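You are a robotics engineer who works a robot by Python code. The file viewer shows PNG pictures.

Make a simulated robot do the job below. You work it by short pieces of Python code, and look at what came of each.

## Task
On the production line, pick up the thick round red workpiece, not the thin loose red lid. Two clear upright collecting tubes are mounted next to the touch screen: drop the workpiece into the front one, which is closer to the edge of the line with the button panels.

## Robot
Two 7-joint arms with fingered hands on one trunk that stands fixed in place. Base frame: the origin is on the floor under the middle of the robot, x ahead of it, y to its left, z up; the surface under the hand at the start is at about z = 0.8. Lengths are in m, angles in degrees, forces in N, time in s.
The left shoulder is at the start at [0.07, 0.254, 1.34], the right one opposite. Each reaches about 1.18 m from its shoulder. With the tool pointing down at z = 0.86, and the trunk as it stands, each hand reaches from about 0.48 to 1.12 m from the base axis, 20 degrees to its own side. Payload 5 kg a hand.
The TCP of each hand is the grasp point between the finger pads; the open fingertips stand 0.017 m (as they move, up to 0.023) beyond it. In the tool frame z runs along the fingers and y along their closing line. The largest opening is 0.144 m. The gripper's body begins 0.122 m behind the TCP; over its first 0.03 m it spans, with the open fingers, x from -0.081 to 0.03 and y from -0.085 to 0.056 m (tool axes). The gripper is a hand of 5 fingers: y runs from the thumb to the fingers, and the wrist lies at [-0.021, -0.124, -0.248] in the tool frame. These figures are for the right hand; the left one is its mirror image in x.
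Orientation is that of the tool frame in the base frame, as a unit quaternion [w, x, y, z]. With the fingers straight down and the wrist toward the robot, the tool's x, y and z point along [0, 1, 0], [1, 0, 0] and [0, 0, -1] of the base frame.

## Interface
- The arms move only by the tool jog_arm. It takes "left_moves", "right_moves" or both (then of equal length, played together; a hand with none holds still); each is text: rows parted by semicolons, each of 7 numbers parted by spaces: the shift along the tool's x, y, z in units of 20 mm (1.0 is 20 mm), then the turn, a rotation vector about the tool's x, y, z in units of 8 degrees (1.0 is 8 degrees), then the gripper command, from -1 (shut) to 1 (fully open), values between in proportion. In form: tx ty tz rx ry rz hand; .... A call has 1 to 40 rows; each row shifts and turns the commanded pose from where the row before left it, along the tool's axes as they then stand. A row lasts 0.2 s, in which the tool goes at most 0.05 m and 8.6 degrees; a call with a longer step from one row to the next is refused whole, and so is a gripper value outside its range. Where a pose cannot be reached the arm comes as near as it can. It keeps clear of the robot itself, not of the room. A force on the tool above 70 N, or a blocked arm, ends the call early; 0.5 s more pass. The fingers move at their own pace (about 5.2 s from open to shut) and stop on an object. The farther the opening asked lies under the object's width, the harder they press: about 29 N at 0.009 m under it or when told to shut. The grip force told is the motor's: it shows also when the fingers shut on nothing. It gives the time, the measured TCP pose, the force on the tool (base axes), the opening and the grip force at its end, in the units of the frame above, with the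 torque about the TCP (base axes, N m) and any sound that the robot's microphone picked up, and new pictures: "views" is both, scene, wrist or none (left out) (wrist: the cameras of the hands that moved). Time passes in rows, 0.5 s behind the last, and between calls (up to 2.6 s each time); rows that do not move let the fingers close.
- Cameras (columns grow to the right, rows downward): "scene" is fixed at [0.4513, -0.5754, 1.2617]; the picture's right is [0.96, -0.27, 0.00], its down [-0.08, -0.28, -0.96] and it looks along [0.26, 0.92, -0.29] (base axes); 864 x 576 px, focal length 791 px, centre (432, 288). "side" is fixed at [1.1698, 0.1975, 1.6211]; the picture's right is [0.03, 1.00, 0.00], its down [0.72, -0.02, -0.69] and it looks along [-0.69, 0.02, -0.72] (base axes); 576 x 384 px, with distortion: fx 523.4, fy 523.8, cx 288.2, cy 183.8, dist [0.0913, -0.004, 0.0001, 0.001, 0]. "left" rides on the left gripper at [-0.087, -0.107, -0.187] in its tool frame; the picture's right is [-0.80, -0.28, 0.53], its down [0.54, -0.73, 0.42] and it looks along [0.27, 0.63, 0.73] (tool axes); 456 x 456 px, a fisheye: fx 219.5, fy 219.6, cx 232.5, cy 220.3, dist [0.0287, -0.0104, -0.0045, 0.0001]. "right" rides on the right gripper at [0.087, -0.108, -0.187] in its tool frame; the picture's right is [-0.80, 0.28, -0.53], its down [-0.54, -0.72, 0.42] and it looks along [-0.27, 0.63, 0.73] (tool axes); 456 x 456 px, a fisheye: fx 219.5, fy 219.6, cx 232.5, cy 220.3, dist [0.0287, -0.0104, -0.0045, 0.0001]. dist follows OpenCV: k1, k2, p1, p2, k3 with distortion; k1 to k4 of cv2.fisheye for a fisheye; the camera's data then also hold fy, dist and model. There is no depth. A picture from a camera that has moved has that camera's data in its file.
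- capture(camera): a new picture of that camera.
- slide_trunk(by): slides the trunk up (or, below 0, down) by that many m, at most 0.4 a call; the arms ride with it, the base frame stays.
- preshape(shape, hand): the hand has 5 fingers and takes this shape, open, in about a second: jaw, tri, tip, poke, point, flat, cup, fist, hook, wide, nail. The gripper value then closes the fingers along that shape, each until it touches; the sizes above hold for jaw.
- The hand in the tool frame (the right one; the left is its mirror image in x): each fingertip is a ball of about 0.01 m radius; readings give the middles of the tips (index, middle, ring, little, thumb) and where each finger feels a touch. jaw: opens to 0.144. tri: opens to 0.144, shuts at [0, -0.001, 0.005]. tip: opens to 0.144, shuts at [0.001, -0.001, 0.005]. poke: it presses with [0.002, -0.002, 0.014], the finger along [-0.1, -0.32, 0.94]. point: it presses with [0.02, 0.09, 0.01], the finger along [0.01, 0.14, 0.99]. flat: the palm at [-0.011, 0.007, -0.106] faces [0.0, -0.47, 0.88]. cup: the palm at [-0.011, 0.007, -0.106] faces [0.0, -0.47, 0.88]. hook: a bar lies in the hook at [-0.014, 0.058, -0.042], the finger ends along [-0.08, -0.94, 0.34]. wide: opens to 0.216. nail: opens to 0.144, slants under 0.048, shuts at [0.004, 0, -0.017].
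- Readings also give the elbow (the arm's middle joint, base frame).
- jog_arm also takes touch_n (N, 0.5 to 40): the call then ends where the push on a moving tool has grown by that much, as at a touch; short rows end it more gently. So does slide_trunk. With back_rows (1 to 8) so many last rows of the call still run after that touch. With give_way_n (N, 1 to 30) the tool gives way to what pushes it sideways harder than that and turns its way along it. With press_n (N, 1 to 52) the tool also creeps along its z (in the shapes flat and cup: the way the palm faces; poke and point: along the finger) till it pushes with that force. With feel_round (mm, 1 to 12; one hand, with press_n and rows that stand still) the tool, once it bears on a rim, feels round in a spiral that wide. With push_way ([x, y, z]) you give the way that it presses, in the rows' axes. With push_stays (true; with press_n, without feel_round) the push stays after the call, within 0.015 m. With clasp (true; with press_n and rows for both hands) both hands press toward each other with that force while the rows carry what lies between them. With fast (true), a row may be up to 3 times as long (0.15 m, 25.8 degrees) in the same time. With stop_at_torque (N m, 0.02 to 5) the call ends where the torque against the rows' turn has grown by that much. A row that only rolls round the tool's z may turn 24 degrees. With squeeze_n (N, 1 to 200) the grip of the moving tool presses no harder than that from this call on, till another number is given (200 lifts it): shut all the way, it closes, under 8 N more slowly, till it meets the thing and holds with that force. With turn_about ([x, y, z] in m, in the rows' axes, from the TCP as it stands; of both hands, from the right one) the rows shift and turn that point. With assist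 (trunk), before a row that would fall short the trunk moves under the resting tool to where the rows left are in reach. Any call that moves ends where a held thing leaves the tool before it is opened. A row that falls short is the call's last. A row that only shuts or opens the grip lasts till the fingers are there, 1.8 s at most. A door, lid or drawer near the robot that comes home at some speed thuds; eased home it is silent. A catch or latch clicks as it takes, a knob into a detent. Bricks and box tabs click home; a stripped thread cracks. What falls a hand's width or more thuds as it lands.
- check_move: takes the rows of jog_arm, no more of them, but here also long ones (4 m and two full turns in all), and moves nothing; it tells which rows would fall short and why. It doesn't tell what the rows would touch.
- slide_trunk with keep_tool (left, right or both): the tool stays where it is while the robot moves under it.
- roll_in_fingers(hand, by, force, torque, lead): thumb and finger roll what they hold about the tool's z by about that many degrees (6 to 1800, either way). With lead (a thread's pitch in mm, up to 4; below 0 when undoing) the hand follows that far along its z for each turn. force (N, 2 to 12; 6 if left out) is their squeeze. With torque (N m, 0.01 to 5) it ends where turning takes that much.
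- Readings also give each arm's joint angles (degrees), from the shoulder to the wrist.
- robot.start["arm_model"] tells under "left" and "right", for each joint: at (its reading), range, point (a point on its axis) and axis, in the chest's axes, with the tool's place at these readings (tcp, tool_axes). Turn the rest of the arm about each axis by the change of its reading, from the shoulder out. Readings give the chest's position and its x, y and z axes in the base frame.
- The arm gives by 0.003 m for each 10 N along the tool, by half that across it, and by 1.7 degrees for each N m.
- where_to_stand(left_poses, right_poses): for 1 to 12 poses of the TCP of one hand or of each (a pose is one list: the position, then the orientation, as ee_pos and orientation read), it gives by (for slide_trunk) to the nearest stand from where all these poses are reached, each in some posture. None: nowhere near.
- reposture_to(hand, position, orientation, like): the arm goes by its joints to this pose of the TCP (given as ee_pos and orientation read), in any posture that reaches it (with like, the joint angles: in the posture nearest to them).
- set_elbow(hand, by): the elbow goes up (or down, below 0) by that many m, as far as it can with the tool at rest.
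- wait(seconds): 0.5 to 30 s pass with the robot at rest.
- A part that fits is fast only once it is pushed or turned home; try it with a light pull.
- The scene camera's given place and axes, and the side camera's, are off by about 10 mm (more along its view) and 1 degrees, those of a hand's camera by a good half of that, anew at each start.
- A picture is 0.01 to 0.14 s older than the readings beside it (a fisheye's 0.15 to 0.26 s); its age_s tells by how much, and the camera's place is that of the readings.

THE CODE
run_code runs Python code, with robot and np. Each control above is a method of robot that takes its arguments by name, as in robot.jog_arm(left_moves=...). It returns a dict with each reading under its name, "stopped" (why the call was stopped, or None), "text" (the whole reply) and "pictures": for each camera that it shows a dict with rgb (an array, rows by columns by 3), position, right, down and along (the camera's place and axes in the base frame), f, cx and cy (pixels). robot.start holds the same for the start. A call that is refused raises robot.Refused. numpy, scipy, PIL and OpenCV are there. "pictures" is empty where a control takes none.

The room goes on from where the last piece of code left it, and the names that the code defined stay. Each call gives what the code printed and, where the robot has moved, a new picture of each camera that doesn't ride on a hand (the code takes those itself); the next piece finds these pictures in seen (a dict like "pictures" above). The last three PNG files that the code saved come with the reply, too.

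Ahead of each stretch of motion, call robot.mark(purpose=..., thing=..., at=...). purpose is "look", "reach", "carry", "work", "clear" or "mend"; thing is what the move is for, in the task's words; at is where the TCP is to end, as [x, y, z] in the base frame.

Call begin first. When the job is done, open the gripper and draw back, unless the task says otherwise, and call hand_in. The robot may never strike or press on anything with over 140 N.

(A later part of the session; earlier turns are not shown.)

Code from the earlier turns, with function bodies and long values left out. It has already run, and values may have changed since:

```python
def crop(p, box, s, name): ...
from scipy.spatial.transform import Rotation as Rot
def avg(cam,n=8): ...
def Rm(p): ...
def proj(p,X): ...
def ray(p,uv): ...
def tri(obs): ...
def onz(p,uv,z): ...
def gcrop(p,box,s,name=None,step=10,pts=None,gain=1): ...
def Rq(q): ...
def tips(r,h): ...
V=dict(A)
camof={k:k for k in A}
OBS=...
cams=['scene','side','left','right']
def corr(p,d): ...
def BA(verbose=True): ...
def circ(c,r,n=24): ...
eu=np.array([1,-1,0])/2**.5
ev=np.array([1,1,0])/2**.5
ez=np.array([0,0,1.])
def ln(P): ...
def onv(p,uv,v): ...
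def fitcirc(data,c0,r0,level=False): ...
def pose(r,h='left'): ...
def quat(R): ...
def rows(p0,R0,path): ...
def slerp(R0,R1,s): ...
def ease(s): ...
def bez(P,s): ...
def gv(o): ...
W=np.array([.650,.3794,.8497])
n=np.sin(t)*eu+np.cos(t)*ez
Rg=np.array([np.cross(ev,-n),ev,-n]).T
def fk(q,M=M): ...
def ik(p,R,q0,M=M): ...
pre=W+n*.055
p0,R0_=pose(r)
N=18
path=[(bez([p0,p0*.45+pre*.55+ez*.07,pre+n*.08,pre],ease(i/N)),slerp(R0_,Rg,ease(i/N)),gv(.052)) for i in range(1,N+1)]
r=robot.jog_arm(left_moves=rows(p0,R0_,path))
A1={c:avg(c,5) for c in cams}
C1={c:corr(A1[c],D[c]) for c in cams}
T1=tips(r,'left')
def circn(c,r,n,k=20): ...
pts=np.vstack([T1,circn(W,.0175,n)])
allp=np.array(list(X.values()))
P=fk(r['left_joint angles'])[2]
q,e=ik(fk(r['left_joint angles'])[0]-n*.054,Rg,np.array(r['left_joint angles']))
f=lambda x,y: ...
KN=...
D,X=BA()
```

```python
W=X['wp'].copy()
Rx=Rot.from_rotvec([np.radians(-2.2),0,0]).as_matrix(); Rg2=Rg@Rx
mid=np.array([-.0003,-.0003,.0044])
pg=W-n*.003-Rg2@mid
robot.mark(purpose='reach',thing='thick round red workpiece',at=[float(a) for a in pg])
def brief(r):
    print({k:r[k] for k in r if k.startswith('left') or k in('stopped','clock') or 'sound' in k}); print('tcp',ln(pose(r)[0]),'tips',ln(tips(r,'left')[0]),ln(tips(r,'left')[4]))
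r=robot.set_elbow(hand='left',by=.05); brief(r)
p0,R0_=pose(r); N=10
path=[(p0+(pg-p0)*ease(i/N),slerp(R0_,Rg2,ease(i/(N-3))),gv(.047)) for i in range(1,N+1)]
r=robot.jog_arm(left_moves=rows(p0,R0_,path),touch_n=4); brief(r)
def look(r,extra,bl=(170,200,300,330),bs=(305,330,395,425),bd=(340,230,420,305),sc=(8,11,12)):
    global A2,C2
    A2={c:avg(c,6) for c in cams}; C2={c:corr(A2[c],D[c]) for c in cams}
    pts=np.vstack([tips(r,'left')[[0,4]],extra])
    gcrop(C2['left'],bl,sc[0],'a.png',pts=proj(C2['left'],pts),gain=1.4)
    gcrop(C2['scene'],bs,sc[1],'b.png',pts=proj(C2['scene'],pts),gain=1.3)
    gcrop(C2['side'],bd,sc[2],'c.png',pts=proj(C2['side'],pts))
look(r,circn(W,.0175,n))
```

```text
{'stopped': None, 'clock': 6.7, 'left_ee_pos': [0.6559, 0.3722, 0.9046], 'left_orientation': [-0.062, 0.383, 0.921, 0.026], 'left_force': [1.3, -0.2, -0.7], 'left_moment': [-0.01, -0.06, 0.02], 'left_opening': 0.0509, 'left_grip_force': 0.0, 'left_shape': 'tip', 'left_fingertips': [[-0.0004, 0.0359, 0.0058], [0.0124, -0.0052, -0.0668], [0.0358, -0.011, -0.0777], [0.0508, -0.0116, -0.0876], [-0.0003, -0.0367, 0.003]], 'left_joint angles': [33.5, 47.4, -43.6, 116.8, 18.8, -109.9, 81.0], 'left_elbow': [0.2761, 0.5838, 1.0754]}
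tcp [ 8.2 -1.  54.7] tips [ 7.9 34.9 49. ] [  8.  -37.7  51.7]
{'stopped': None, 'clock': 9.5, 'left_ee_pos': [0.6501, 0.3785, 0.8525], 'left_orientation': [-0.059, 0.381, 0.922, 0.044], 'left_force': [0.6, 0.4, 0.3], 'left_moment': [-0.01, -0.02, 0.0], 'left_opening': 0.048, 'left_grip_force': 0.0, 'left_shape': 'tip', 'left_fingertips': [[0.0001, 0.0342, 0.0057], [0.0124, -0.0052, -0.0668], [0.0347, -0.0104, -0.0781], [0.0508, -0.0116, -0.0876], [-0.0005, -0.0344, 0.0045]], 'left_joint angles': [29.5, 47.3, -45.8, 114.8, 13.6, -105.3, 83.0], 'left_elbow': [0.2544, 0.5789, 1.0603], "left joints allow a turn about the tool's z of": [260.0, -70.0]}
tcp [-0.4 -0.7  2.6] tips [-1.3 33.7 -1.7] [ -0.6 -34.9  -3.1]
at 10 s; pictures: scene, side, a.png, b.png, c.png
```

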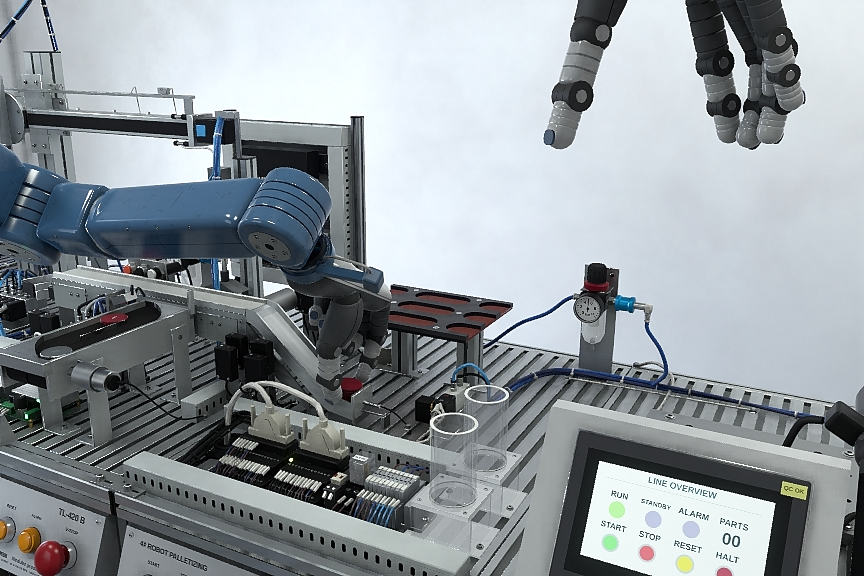

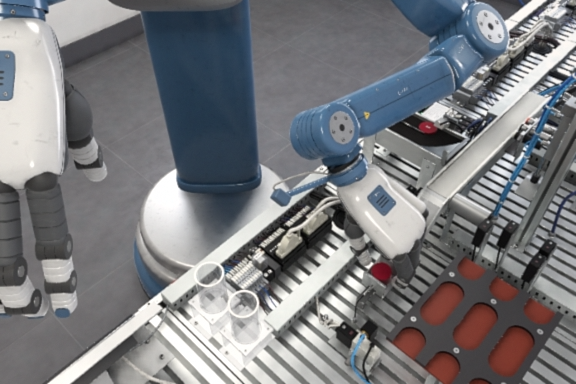

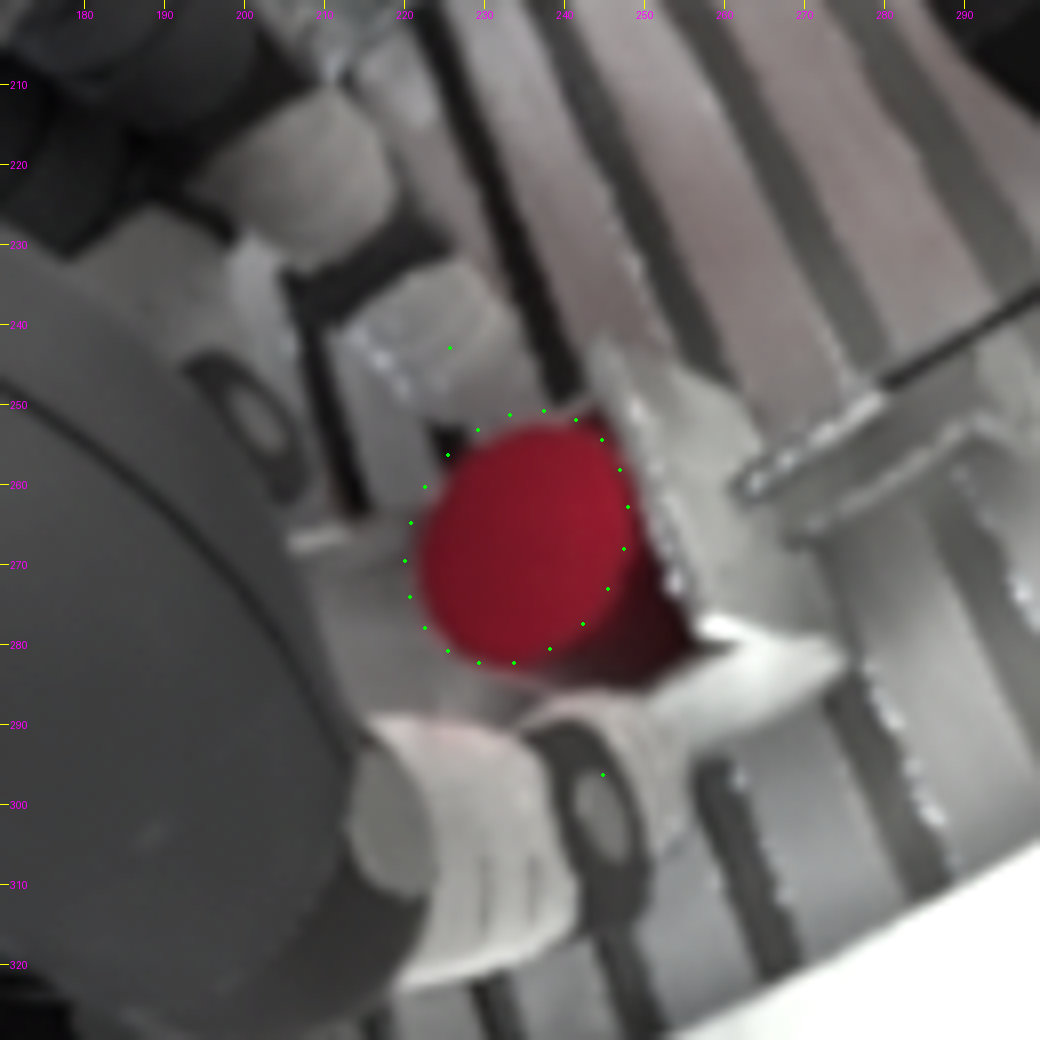

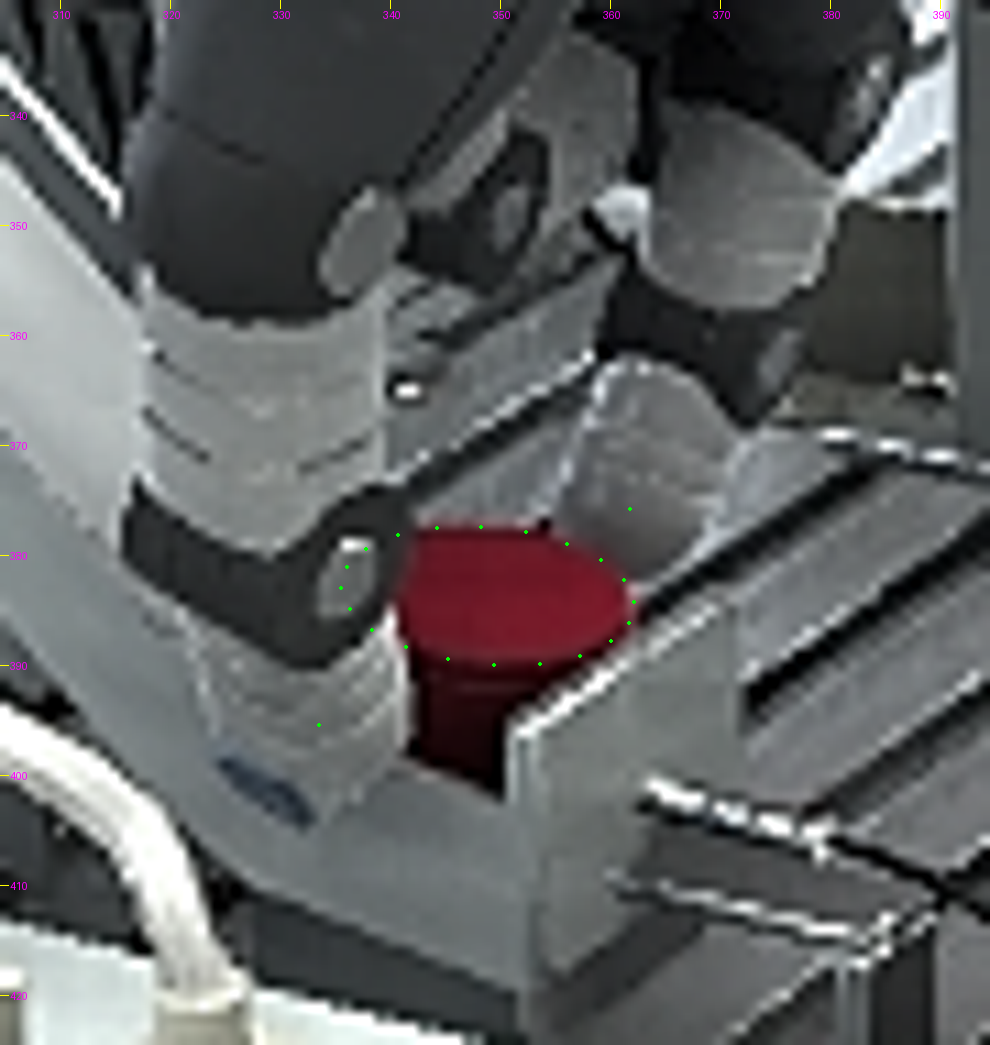

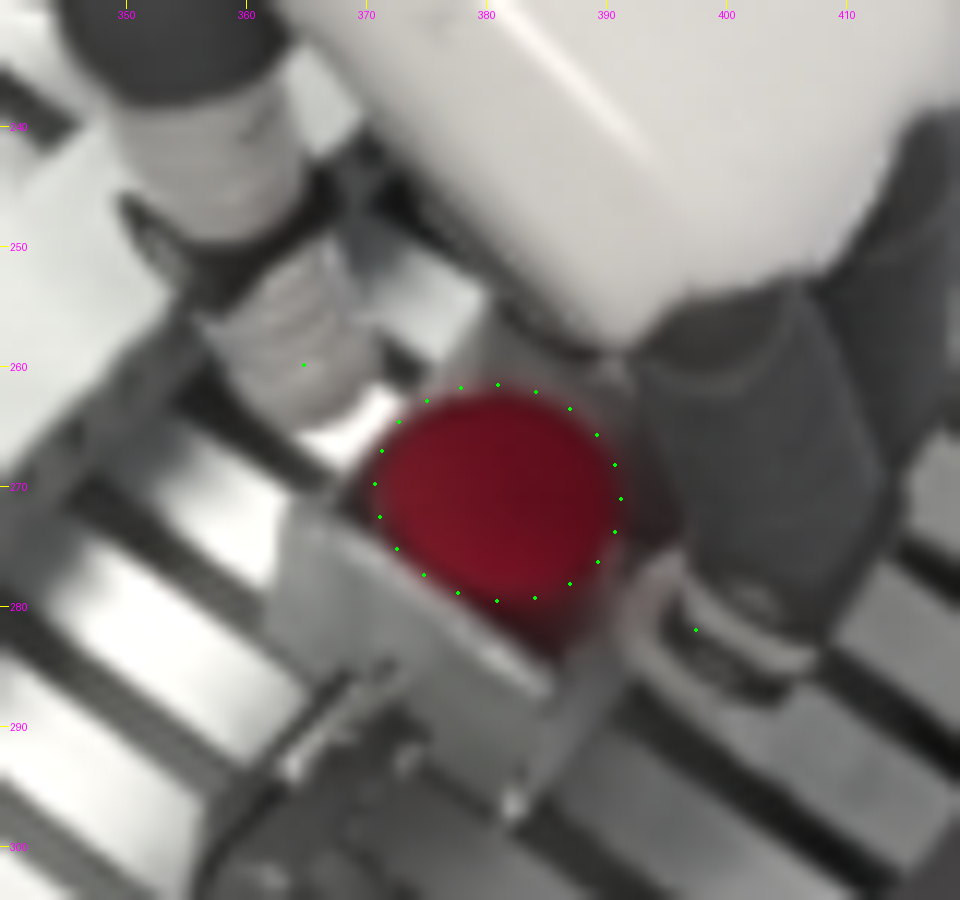

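```python
r=robot.jog_arm(left_moves='-0.03 0.01 0.045 0.1 0 0 -1; 0 0 0 0 0 0 -1; 0 0 0 0 0 0 -1; 0 0 0 0 0 0 -1; 0 0 0 0 0 0 -1',squeeze_n=10); brief(r); print(r['text'][:900])
look(r,circn(W,.0175,n))
```

```text
{'stopped': None, 'clock': 11.0, 'left_ee_pos': [0.6494, 0.3807, 0.8533], 'left_orientation': [-0.064, 0.382, 0.921, 0.039], 'left_force': [-0.8, -0.5, 1.4], 'left_mean force': [0.14, 0.12, 0.71], 'left_moment': [0.02, -0.03, 0.0], 'left_opening': 0.0301, 'left_grip_force': 5.5, 'left_shape': 'tip', 'left_fingertips': [[0.0005, 0.0239, 0.0067], [0.0127, -0.0056, -0.0745], [0.0347, -0.0107, -0.086], [0.0516, -0.0102, -0.0932], [0.0003, -0.0256, 0.0041]], 'left_touch': [[-0.001, 0.019, 0.0071], None, None, None, [-0.0014, -0.0179, 0.0048]], 'left_joint angles': [29.6, 47.3, -45.5, 114.5, 14.4, -105.2, 82.6], 'left_elbow': [0.2544, 0.5789, 1.0603], "left joints allow a turn about the tool's z of": [260.0, -70.0]}
tcp [-2.4  0.4  3.4] tips [-3.9 24.4 -2.6] [ -3.4 -25.1  -1.2]
clock: 11.0
left_ee_pos: [0.6494, 0.3807, 0.8533]
left_orientation: [-0.064, 0.382, 0.921, 0.039]
left_force: [-0.8, -0.5, 1.4]
left_mean force: [0.14, 0.12, 0.71]
left_moment: [0.02, -0.03, 0.0]
left_opening: 0.0301
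left_grip_force: 5.5
left_shape: tip
left_fingertips: [[0.0005, 0.0239, 0.0067], [0.0127, -0.0056, -0.0745], [0.0347, -0.0107, -0.086], [0.0516, -0.0102, -0.0932], [0.0003, -0.0256, 0.0041]]
left_touch: [[-0.001, 0.019, 0.0071], -, -, -, [-0.0014, -0.0179, 0.0048]]
left_joint angles: [29.6, 47.3, -45.5, 114.5, 14.4, -105.2, 82.6]
left_elbow: [0.2544, 0.5789, 1.0603]
right_ee_pos: [0.8342, 0.0023, 1.2098]
right_orientation: [0.001, 0.708, 0.706, -0.001]
right_force: [0.0, -0.6, 0.8]
right_mean force: [-0.11, 0.02, 0.05]
right_moment: [-0.03, -0.01, 0.0]
right_opening: 0.1436
right_grip_force: 0.1
right_shape: jaw
right_fingertips: [[0.0095, 0.0806, 0.0053], [-0.0161, 0.0821,
at 11 s; pictures: scene, side, a.png, b.png, c.png
```

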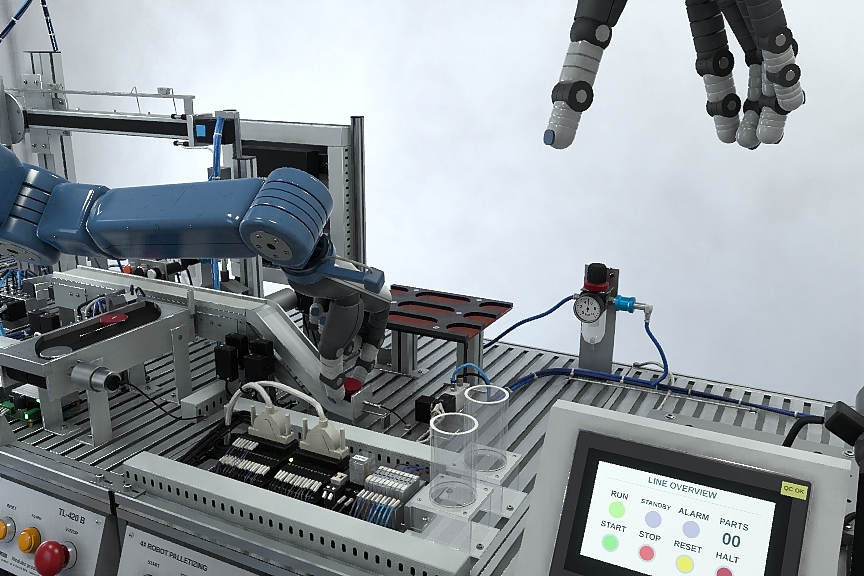

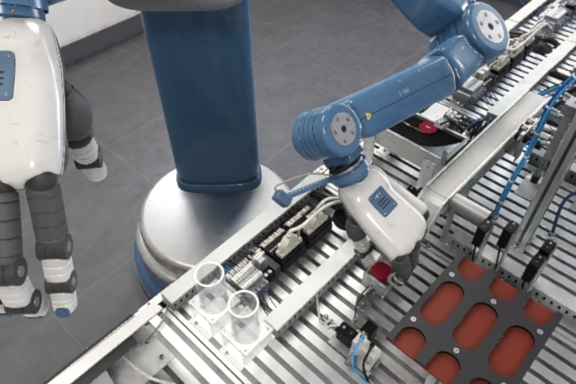

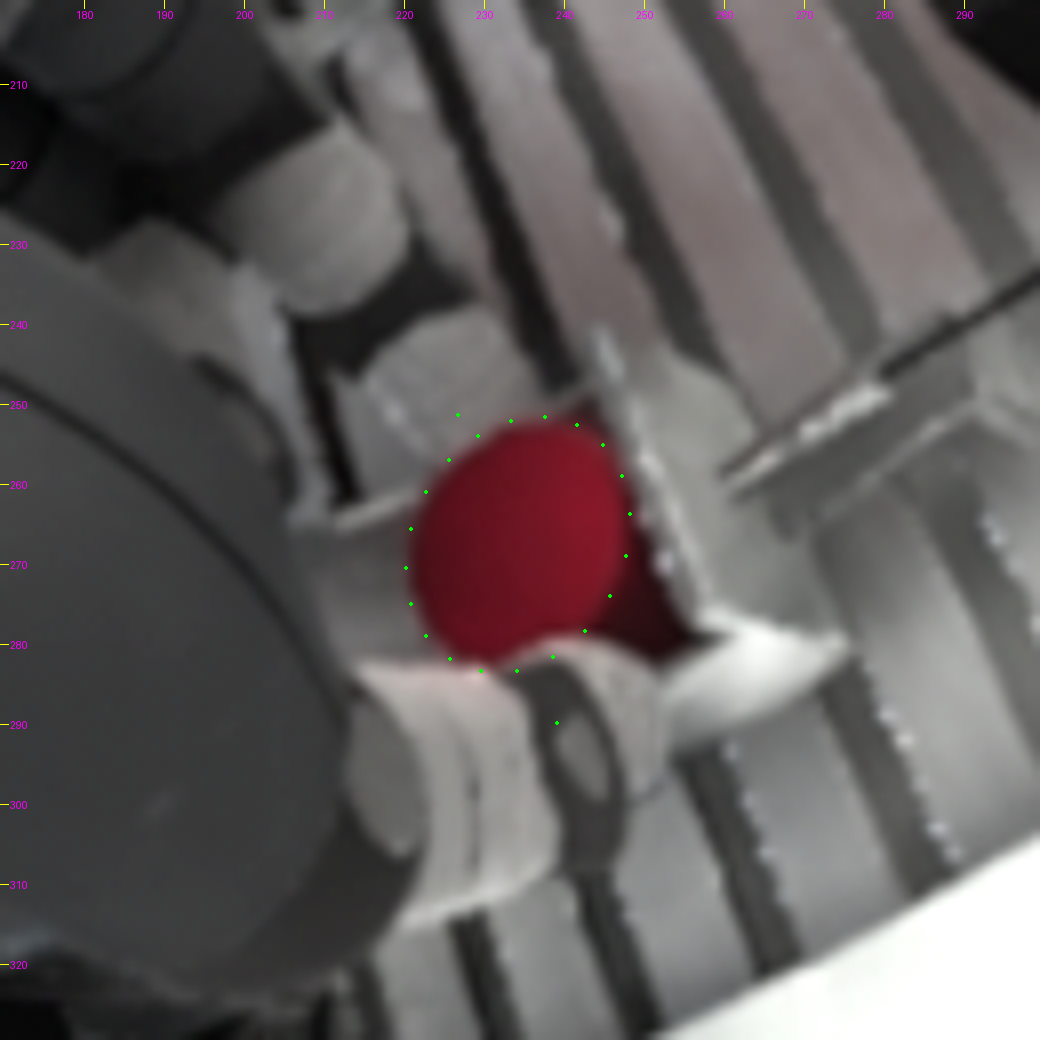

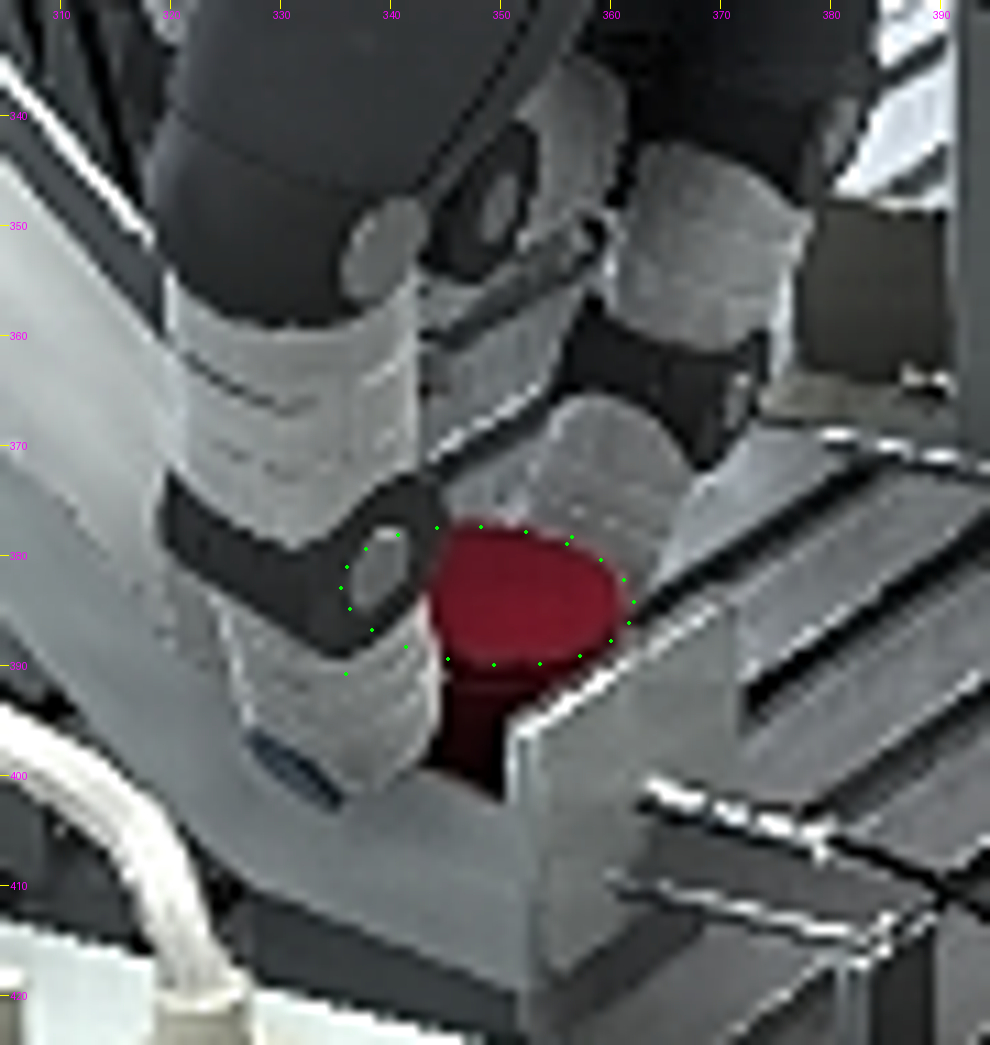

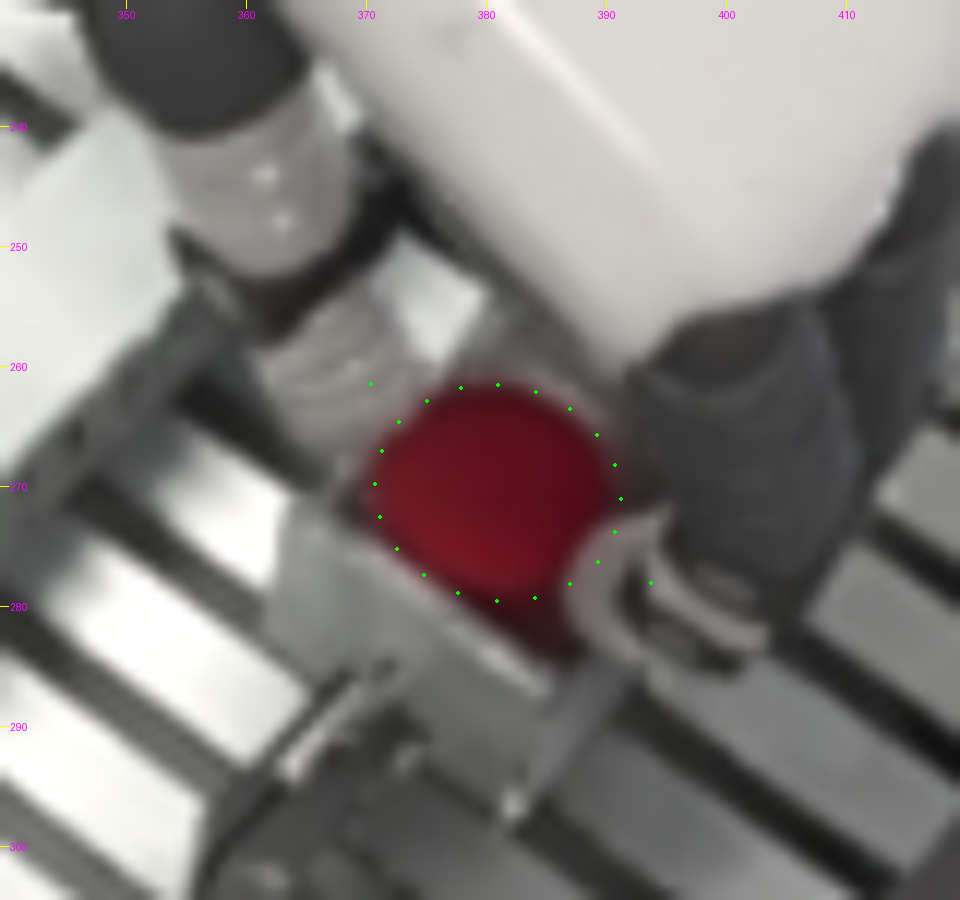

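```python
F=X['front'].copy()
robot.mark(purpose='carry',thing='thick round red workpiece to the front collecting tube',at=[float(a) for a in F+ez*.02])
p0,R0_=pose(r); N=8
d=n*.05-eu*.003
path=[(p0+d*ease(i/N),R0_,-1) for i in range(1,N+1)]
r=robot.jog_arm(left_moves=rows(p0,R0_,path)); brief(r)
look(r,np.vstack([circn(W+d,.017,n),circn(W+d-n*.028,.017,n)]),bs=(305,305,395,400),bd=(340,220,420,295))
```

```text
{'stopped': None, 'clock': 13.1, 'left_ee_pos': [0.6526, 0.375, 0.9009], 'left_orientation': [-0.063, 0.382, 0.921, 0.037], 'left_force': [-0.2, 0.0, 0.3], 'left_moment': [0.05, 0.0, -0.02], 'left_opening': 0.0279, 'left_grip_force': 4.5, 'left_shape': 'tip', 'left_fingertips': [[0.0, 0.0253, 0.0062], [0.012, -0.0038, -0.08], [0.0365, -0.0067, -0.0899], [0.052, -0.0083, -0.0981], [-0.0001, -0.0261, 0.004]], 'left_touch': [[-0.0014, 0.0175, 0.0059], None, None, None, [-0.0013, -0.0175, 0.0045]], 'left_joint angles': [32.7, 47.5, -44.0, 117.2, 17.1, -109.9, 81.1], 'left_elbow': [0.2716, 0.5833, 1.0725], "left joints allow a turn about the tool's z of": [260.0, -10.0]}
tcp [ 3.8 -1.4 51. ] tips [ 3.  24.  45.4] [  3.3 -27.4  46.5]
at 13 s; pictures: scene, side, a.png, b.png, c.png
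```

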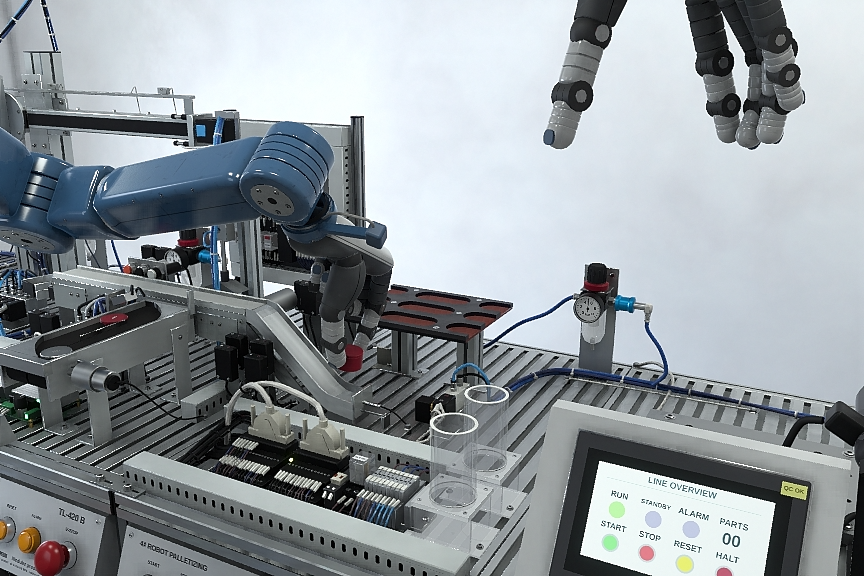

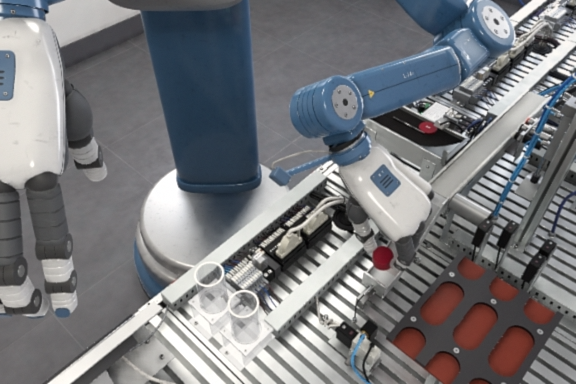

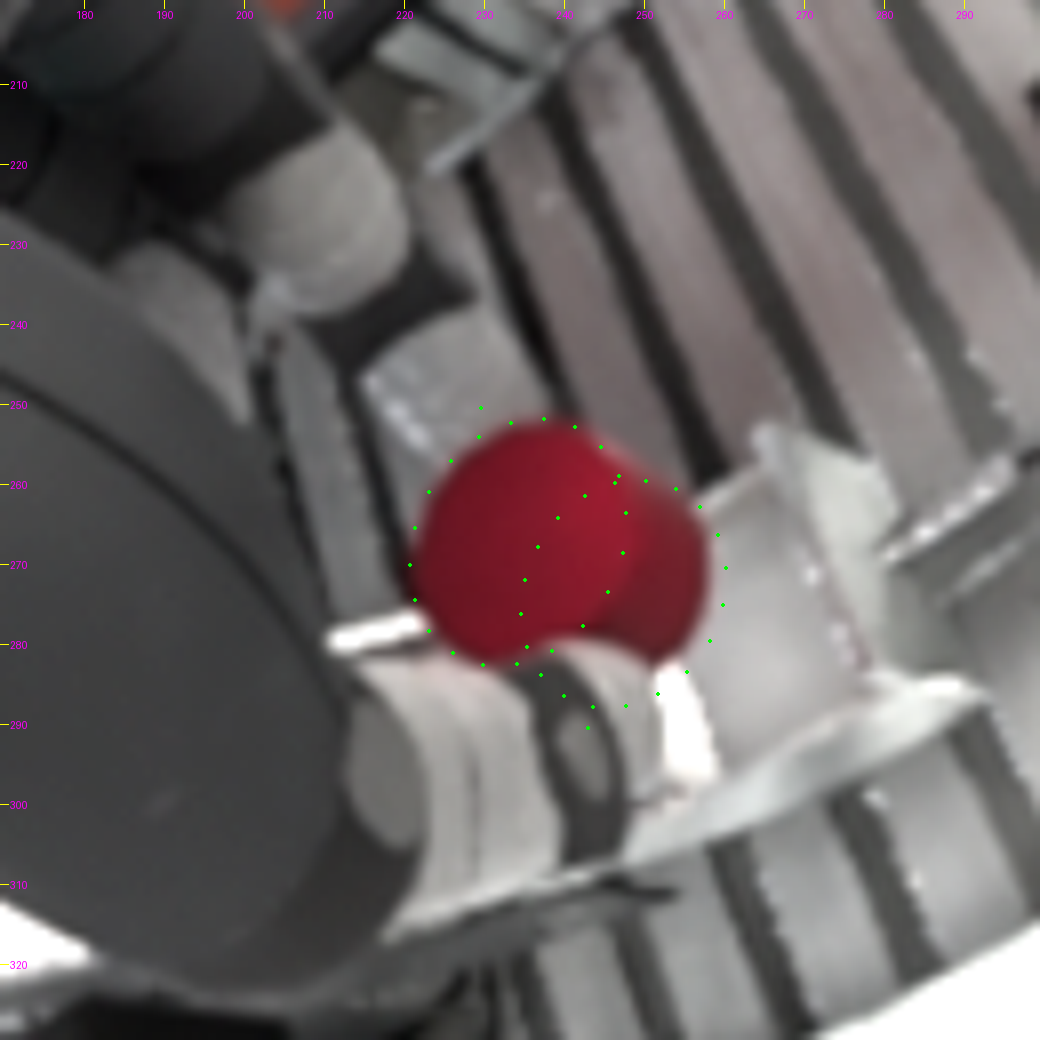

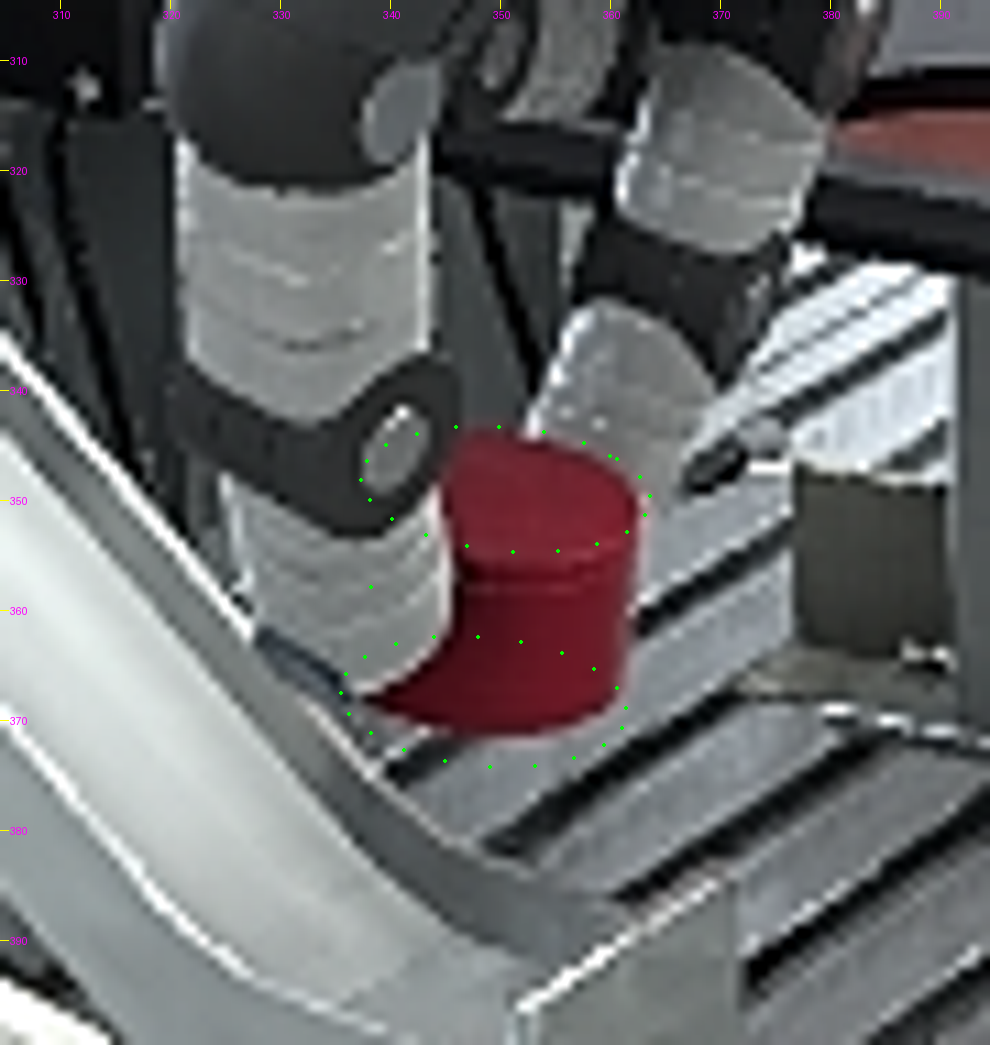

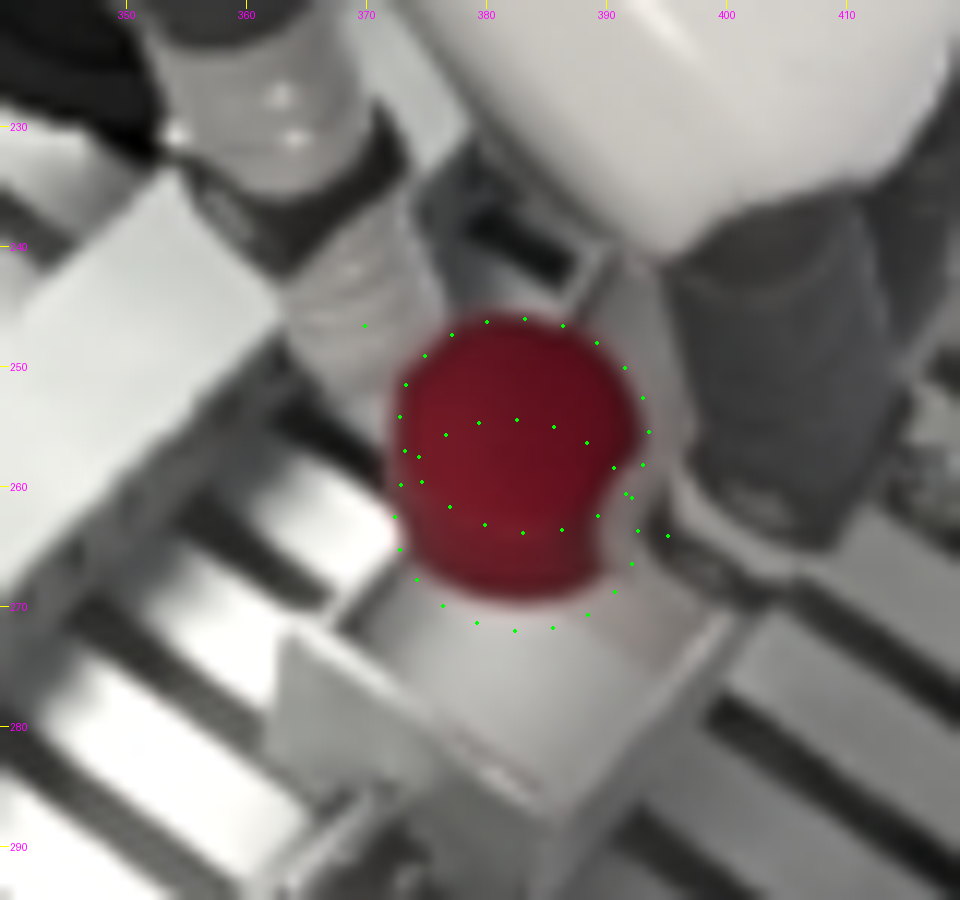

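```python
p0,R0_=pose(r)
top_t=R0_.T@(W+d-ez*.0007-p0); n_t=R0_.T@n; print(top_t,n_t)
yaw=np.radians(12); ey=np.array([np.cos(yaw),np.sin(yaw),0]); Rv=np.array([np.cross(ey,-ez),ey,-ez]).T
Rf=Rv@Rot.from_rotvec([np.radians(-1.2),0,0]).as_matrix()
pf=F+ez*(.022+.012)-Rf@top_t
N=20
path=[(bez([p0,p0+ez*.10+(pf-p0)*.15,pf+ez*.055-(pf-p0)*.1,pf],ease(i/N)),slerp(R0_,Rf,ease(i/(N-3))),-1) for i in range(1,N+1)]
for p,R,g in path[1::2]: print(ln(p))
rw=rows(p0,R0_,path); ck=robot.check_move(left_moves=rw)['text']; print(ck)
if ck.startswith('every'):
    r=robot.jog_arm(left_moves=rw); brief(r)
    p1,R1=pose(r); top=p1+R1@top_t; nn=R1@n_t; print(top-F,nn)
    look(r,np.vstack([circn(top,.017,nn),circn(top-nn*.022,.017,nn),circ(F,.022)]),bl=(190,220,310,330),bs=(405,350,505,450),bd=(160,215,250,305),sc=(9,10,10))
```

```text
[-0.0004  0.0013  0.0022] [ 0.0053  0.0202 -0.9998]
[ 7.1 -3.8 59.9]
[ 18.8 -12.5  81.5]
[ 42.8 -30.2 106.7]
[ 79.4 -57.3 127.6]
[123.8 -90.1 139.3]
[ 167.3 -122.3  140.6]
[ 201.9 -147.8  133.7]
[ 223.2 -163.6  122.8]
[ 232.7 -170.6  113.1]
[ 235.  -172.3  109.1]
every row is in reach
left fingertips at the last pose, as now bent (base frame): [[0.719, 0.097, 0.953], [0.686, 0.102, 1.039], [0.678, 0.125, 1.049], [0.673, 0.14, 1.056], [0.668, 0.086, 0.954]]
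{'stopped': None, 'clock': 17.3, 'left_ee_pos': [0.6945, 0.0914, 0.9592], 'left_orientation': [0.006, 0.629, 0.777, 0.009], 'left_force': [-0.7, 0.1, -0.3], 'left_moment': [0.0, -0.03, -0.01], 'left_opening': 0.0278, 'left_grip_force': 4.7, 'left_shape': 'tip', 'left_fingertips': [[0.0, 0.0253, 0.0062], [0.012, -0.0038, -0.08], [0.0357, -0.0076, -0.0913], [0.052, -0.0083, -0.0981], [-0.0001, -0.0261, 0.004]], 'left_touch': [[-0.0018, 0.0167, 0.006], None, None, None, [-0.0021, -0.0189, 0.005]], 'left_joint angles': [44.6, 28.2, -54.4, 117.0, 17.9, -103.1, 68.0], 'left_elbow': [0.3824, 0.4501, 1.051], "left joints allow a turn about the tool's z of": [200.0, -20.0]}
tcp [ 234.  -172.3  109.3] tips [ 247.8 -151.   103.7] [ 219.9 -194.2  104.8]
[-0.0007  0.0007  0.0342] [-0.002   0.0029  1.    ]
at 17 s; pictures: scene, side, a.png, b.png, c.png
```

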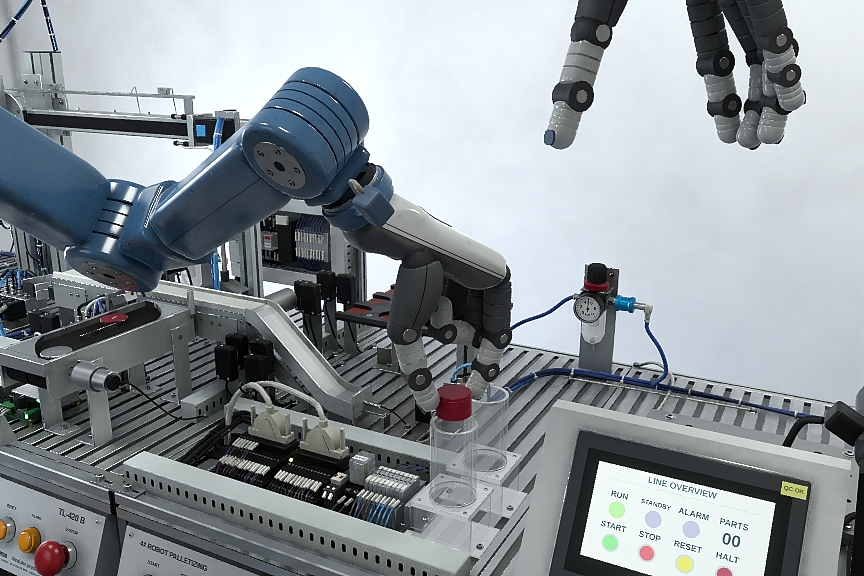

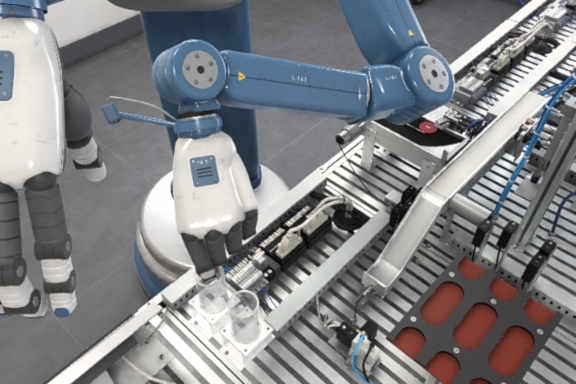

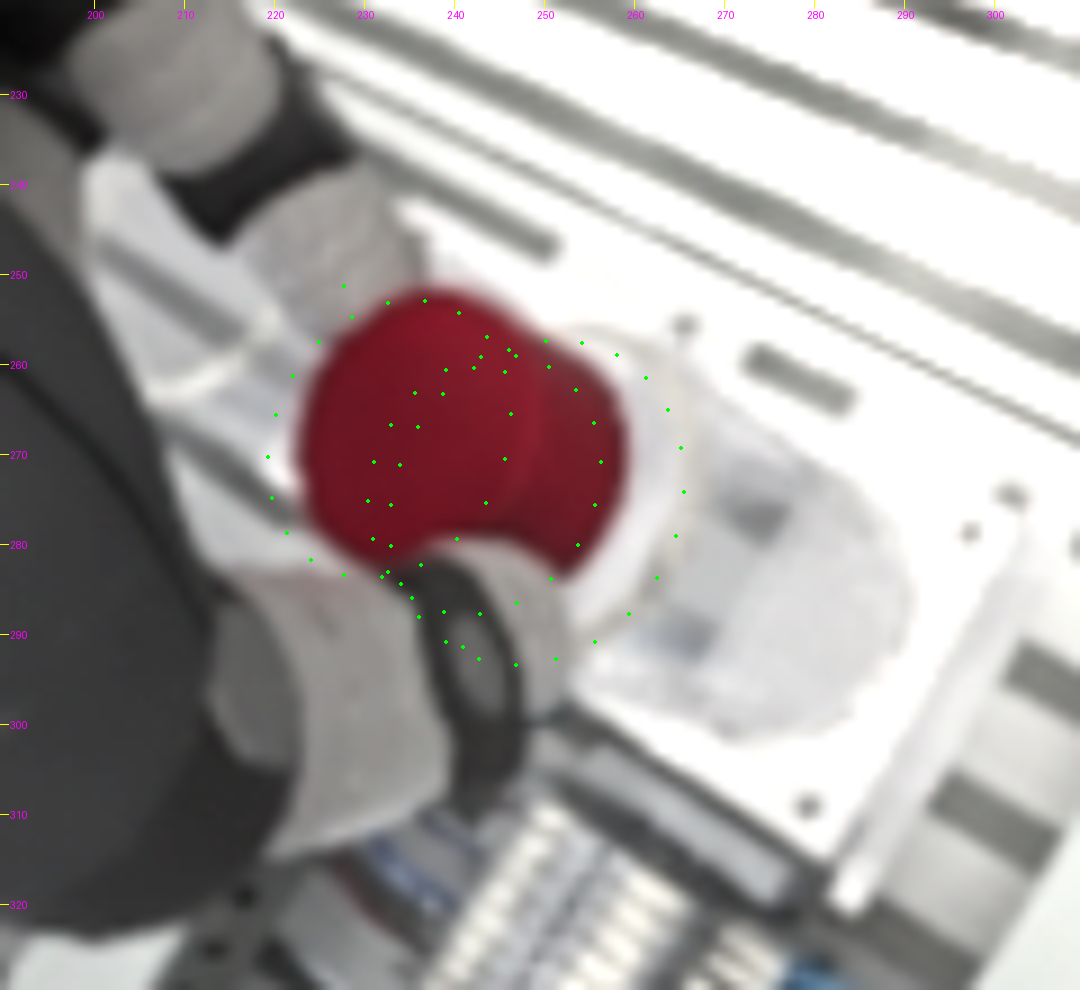

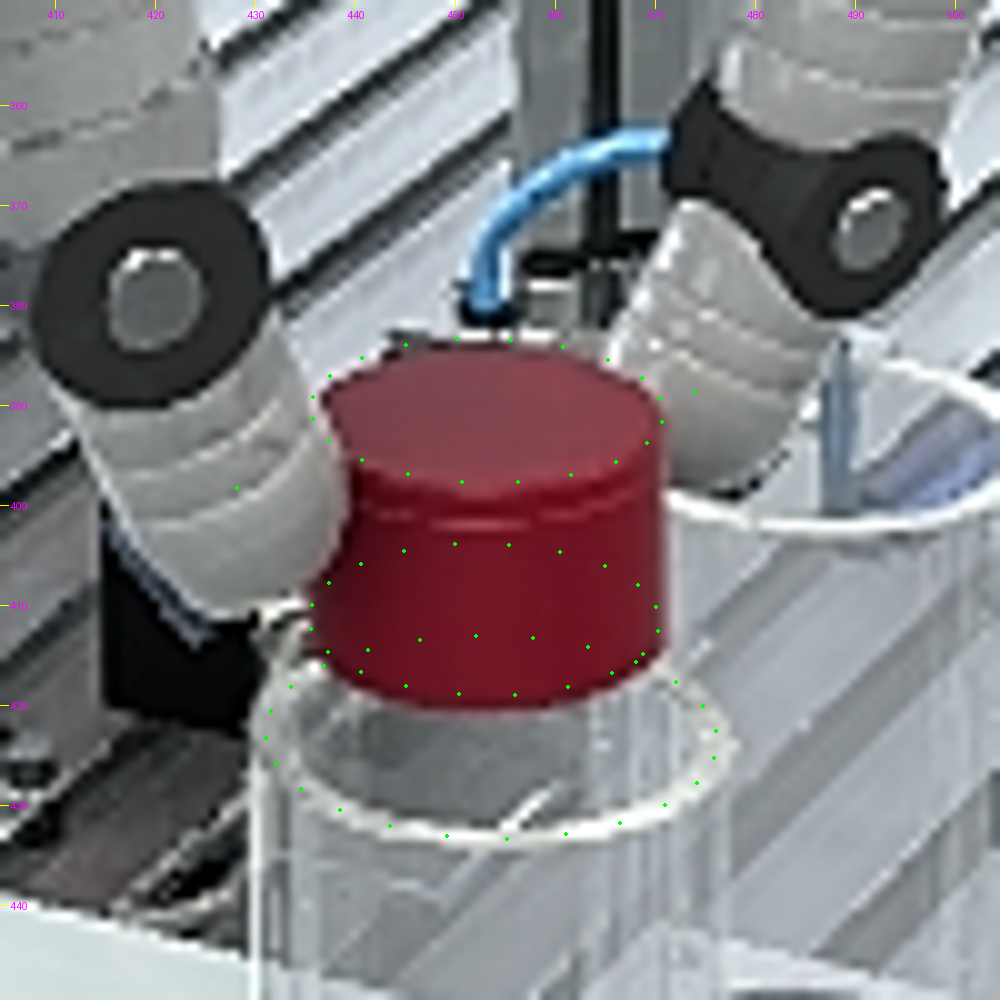

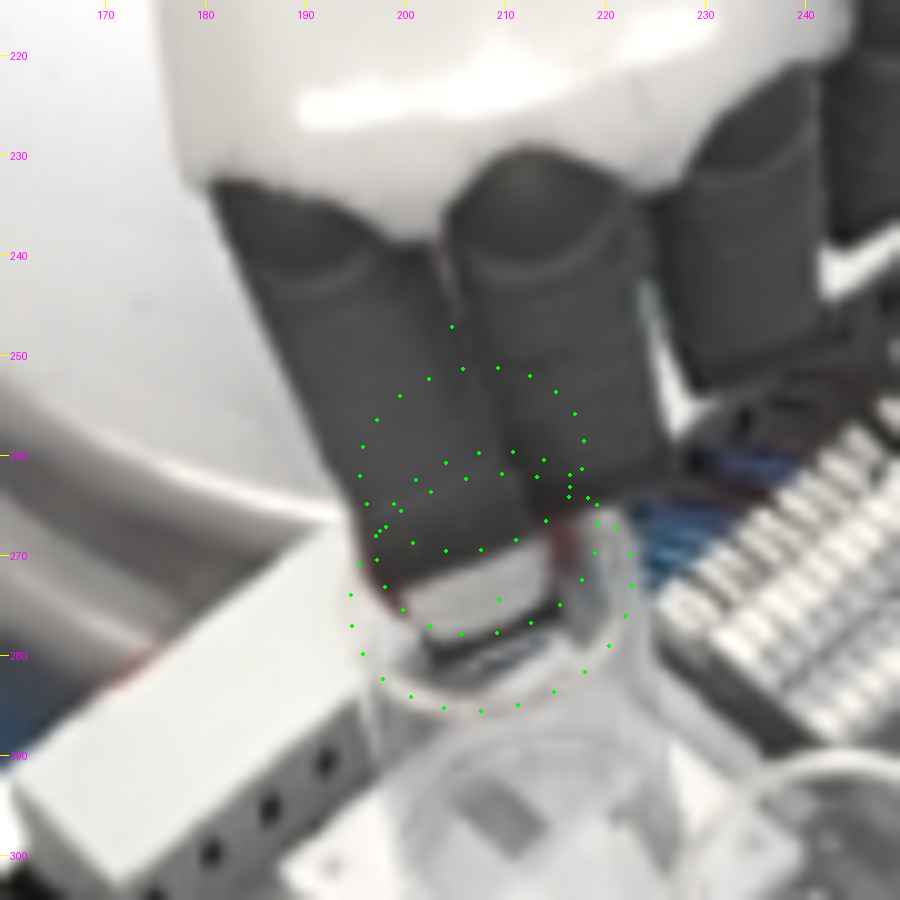

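```python
p0,R0_=pose(r); N=6; d2=np.array([.0006,.0006,-.017])
path=[(p0+d2*ease(i/N),R0_,-1) for i in range(1,N+1)]
r=robot.jog_arm(left_moves=rows(p0,R0_,path),touch_n=2.5); brief(r)
p1,R1=pose(r); top=p1+R1@top_t; nn=R1@n_t; print(top-F,nn)
look(r,np.vstack([circ(F,.022)]),bl=(190,220,310,330),bs=(405,360,505,460),bd=(160,225,250,315),sc=(7,9,7))
```

```text
{'stopped': "stopped in row 6 (left hand): the force on the tool changed by as much as was asked; the commanded pose now lies on the row's line, as far along as the tool got", 'clock': 19.1, 'left_ee_pos': [0.6954, 0.0921, 0.9456], 'left_orientation': [0.007, 0.629, 0.777, 0.008], 'left_force': [0.7, 0.2, 0.6], 'left_moment': [0.01, 0.04, -0.01], 'left_opening': 0.0295, 'left_grip_force': 5.3, 'left_shape': 'tip', 'left_fingertips': [[0.0, 0.0253, 0.0062], [0.0121, -0.004, -0.0812], [0.0348, -0.0069, -0.0913], [0.0523, -0.009, -0.0992], [-0.0008, -0.026, 0.0035]], 'left_touch': [[-0.0015, 0.0163, 0.0048], None, None, None, [-0.002, -0.0171, 0.0043]], 'left_joint angles': [43.6, 28.4, -54.7, 116.3, 17.0, -101.6, 68.0], 'left_elbow': [0.3792, 0.4532, 1.0457], "left joints allow a turn about the tool's z of": [210.0, -20.0]}
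tcp [ 234.2 -171.2   95.7] tips [ 248.  -149.8   90.1] [ 220.7 -193.3   91.7]
[0.0002 0.0014 0.0206] [-0.0023  0.0057  1.    ]
at 19 s; pictures: scene, side, a.png, b.png, c.png
```

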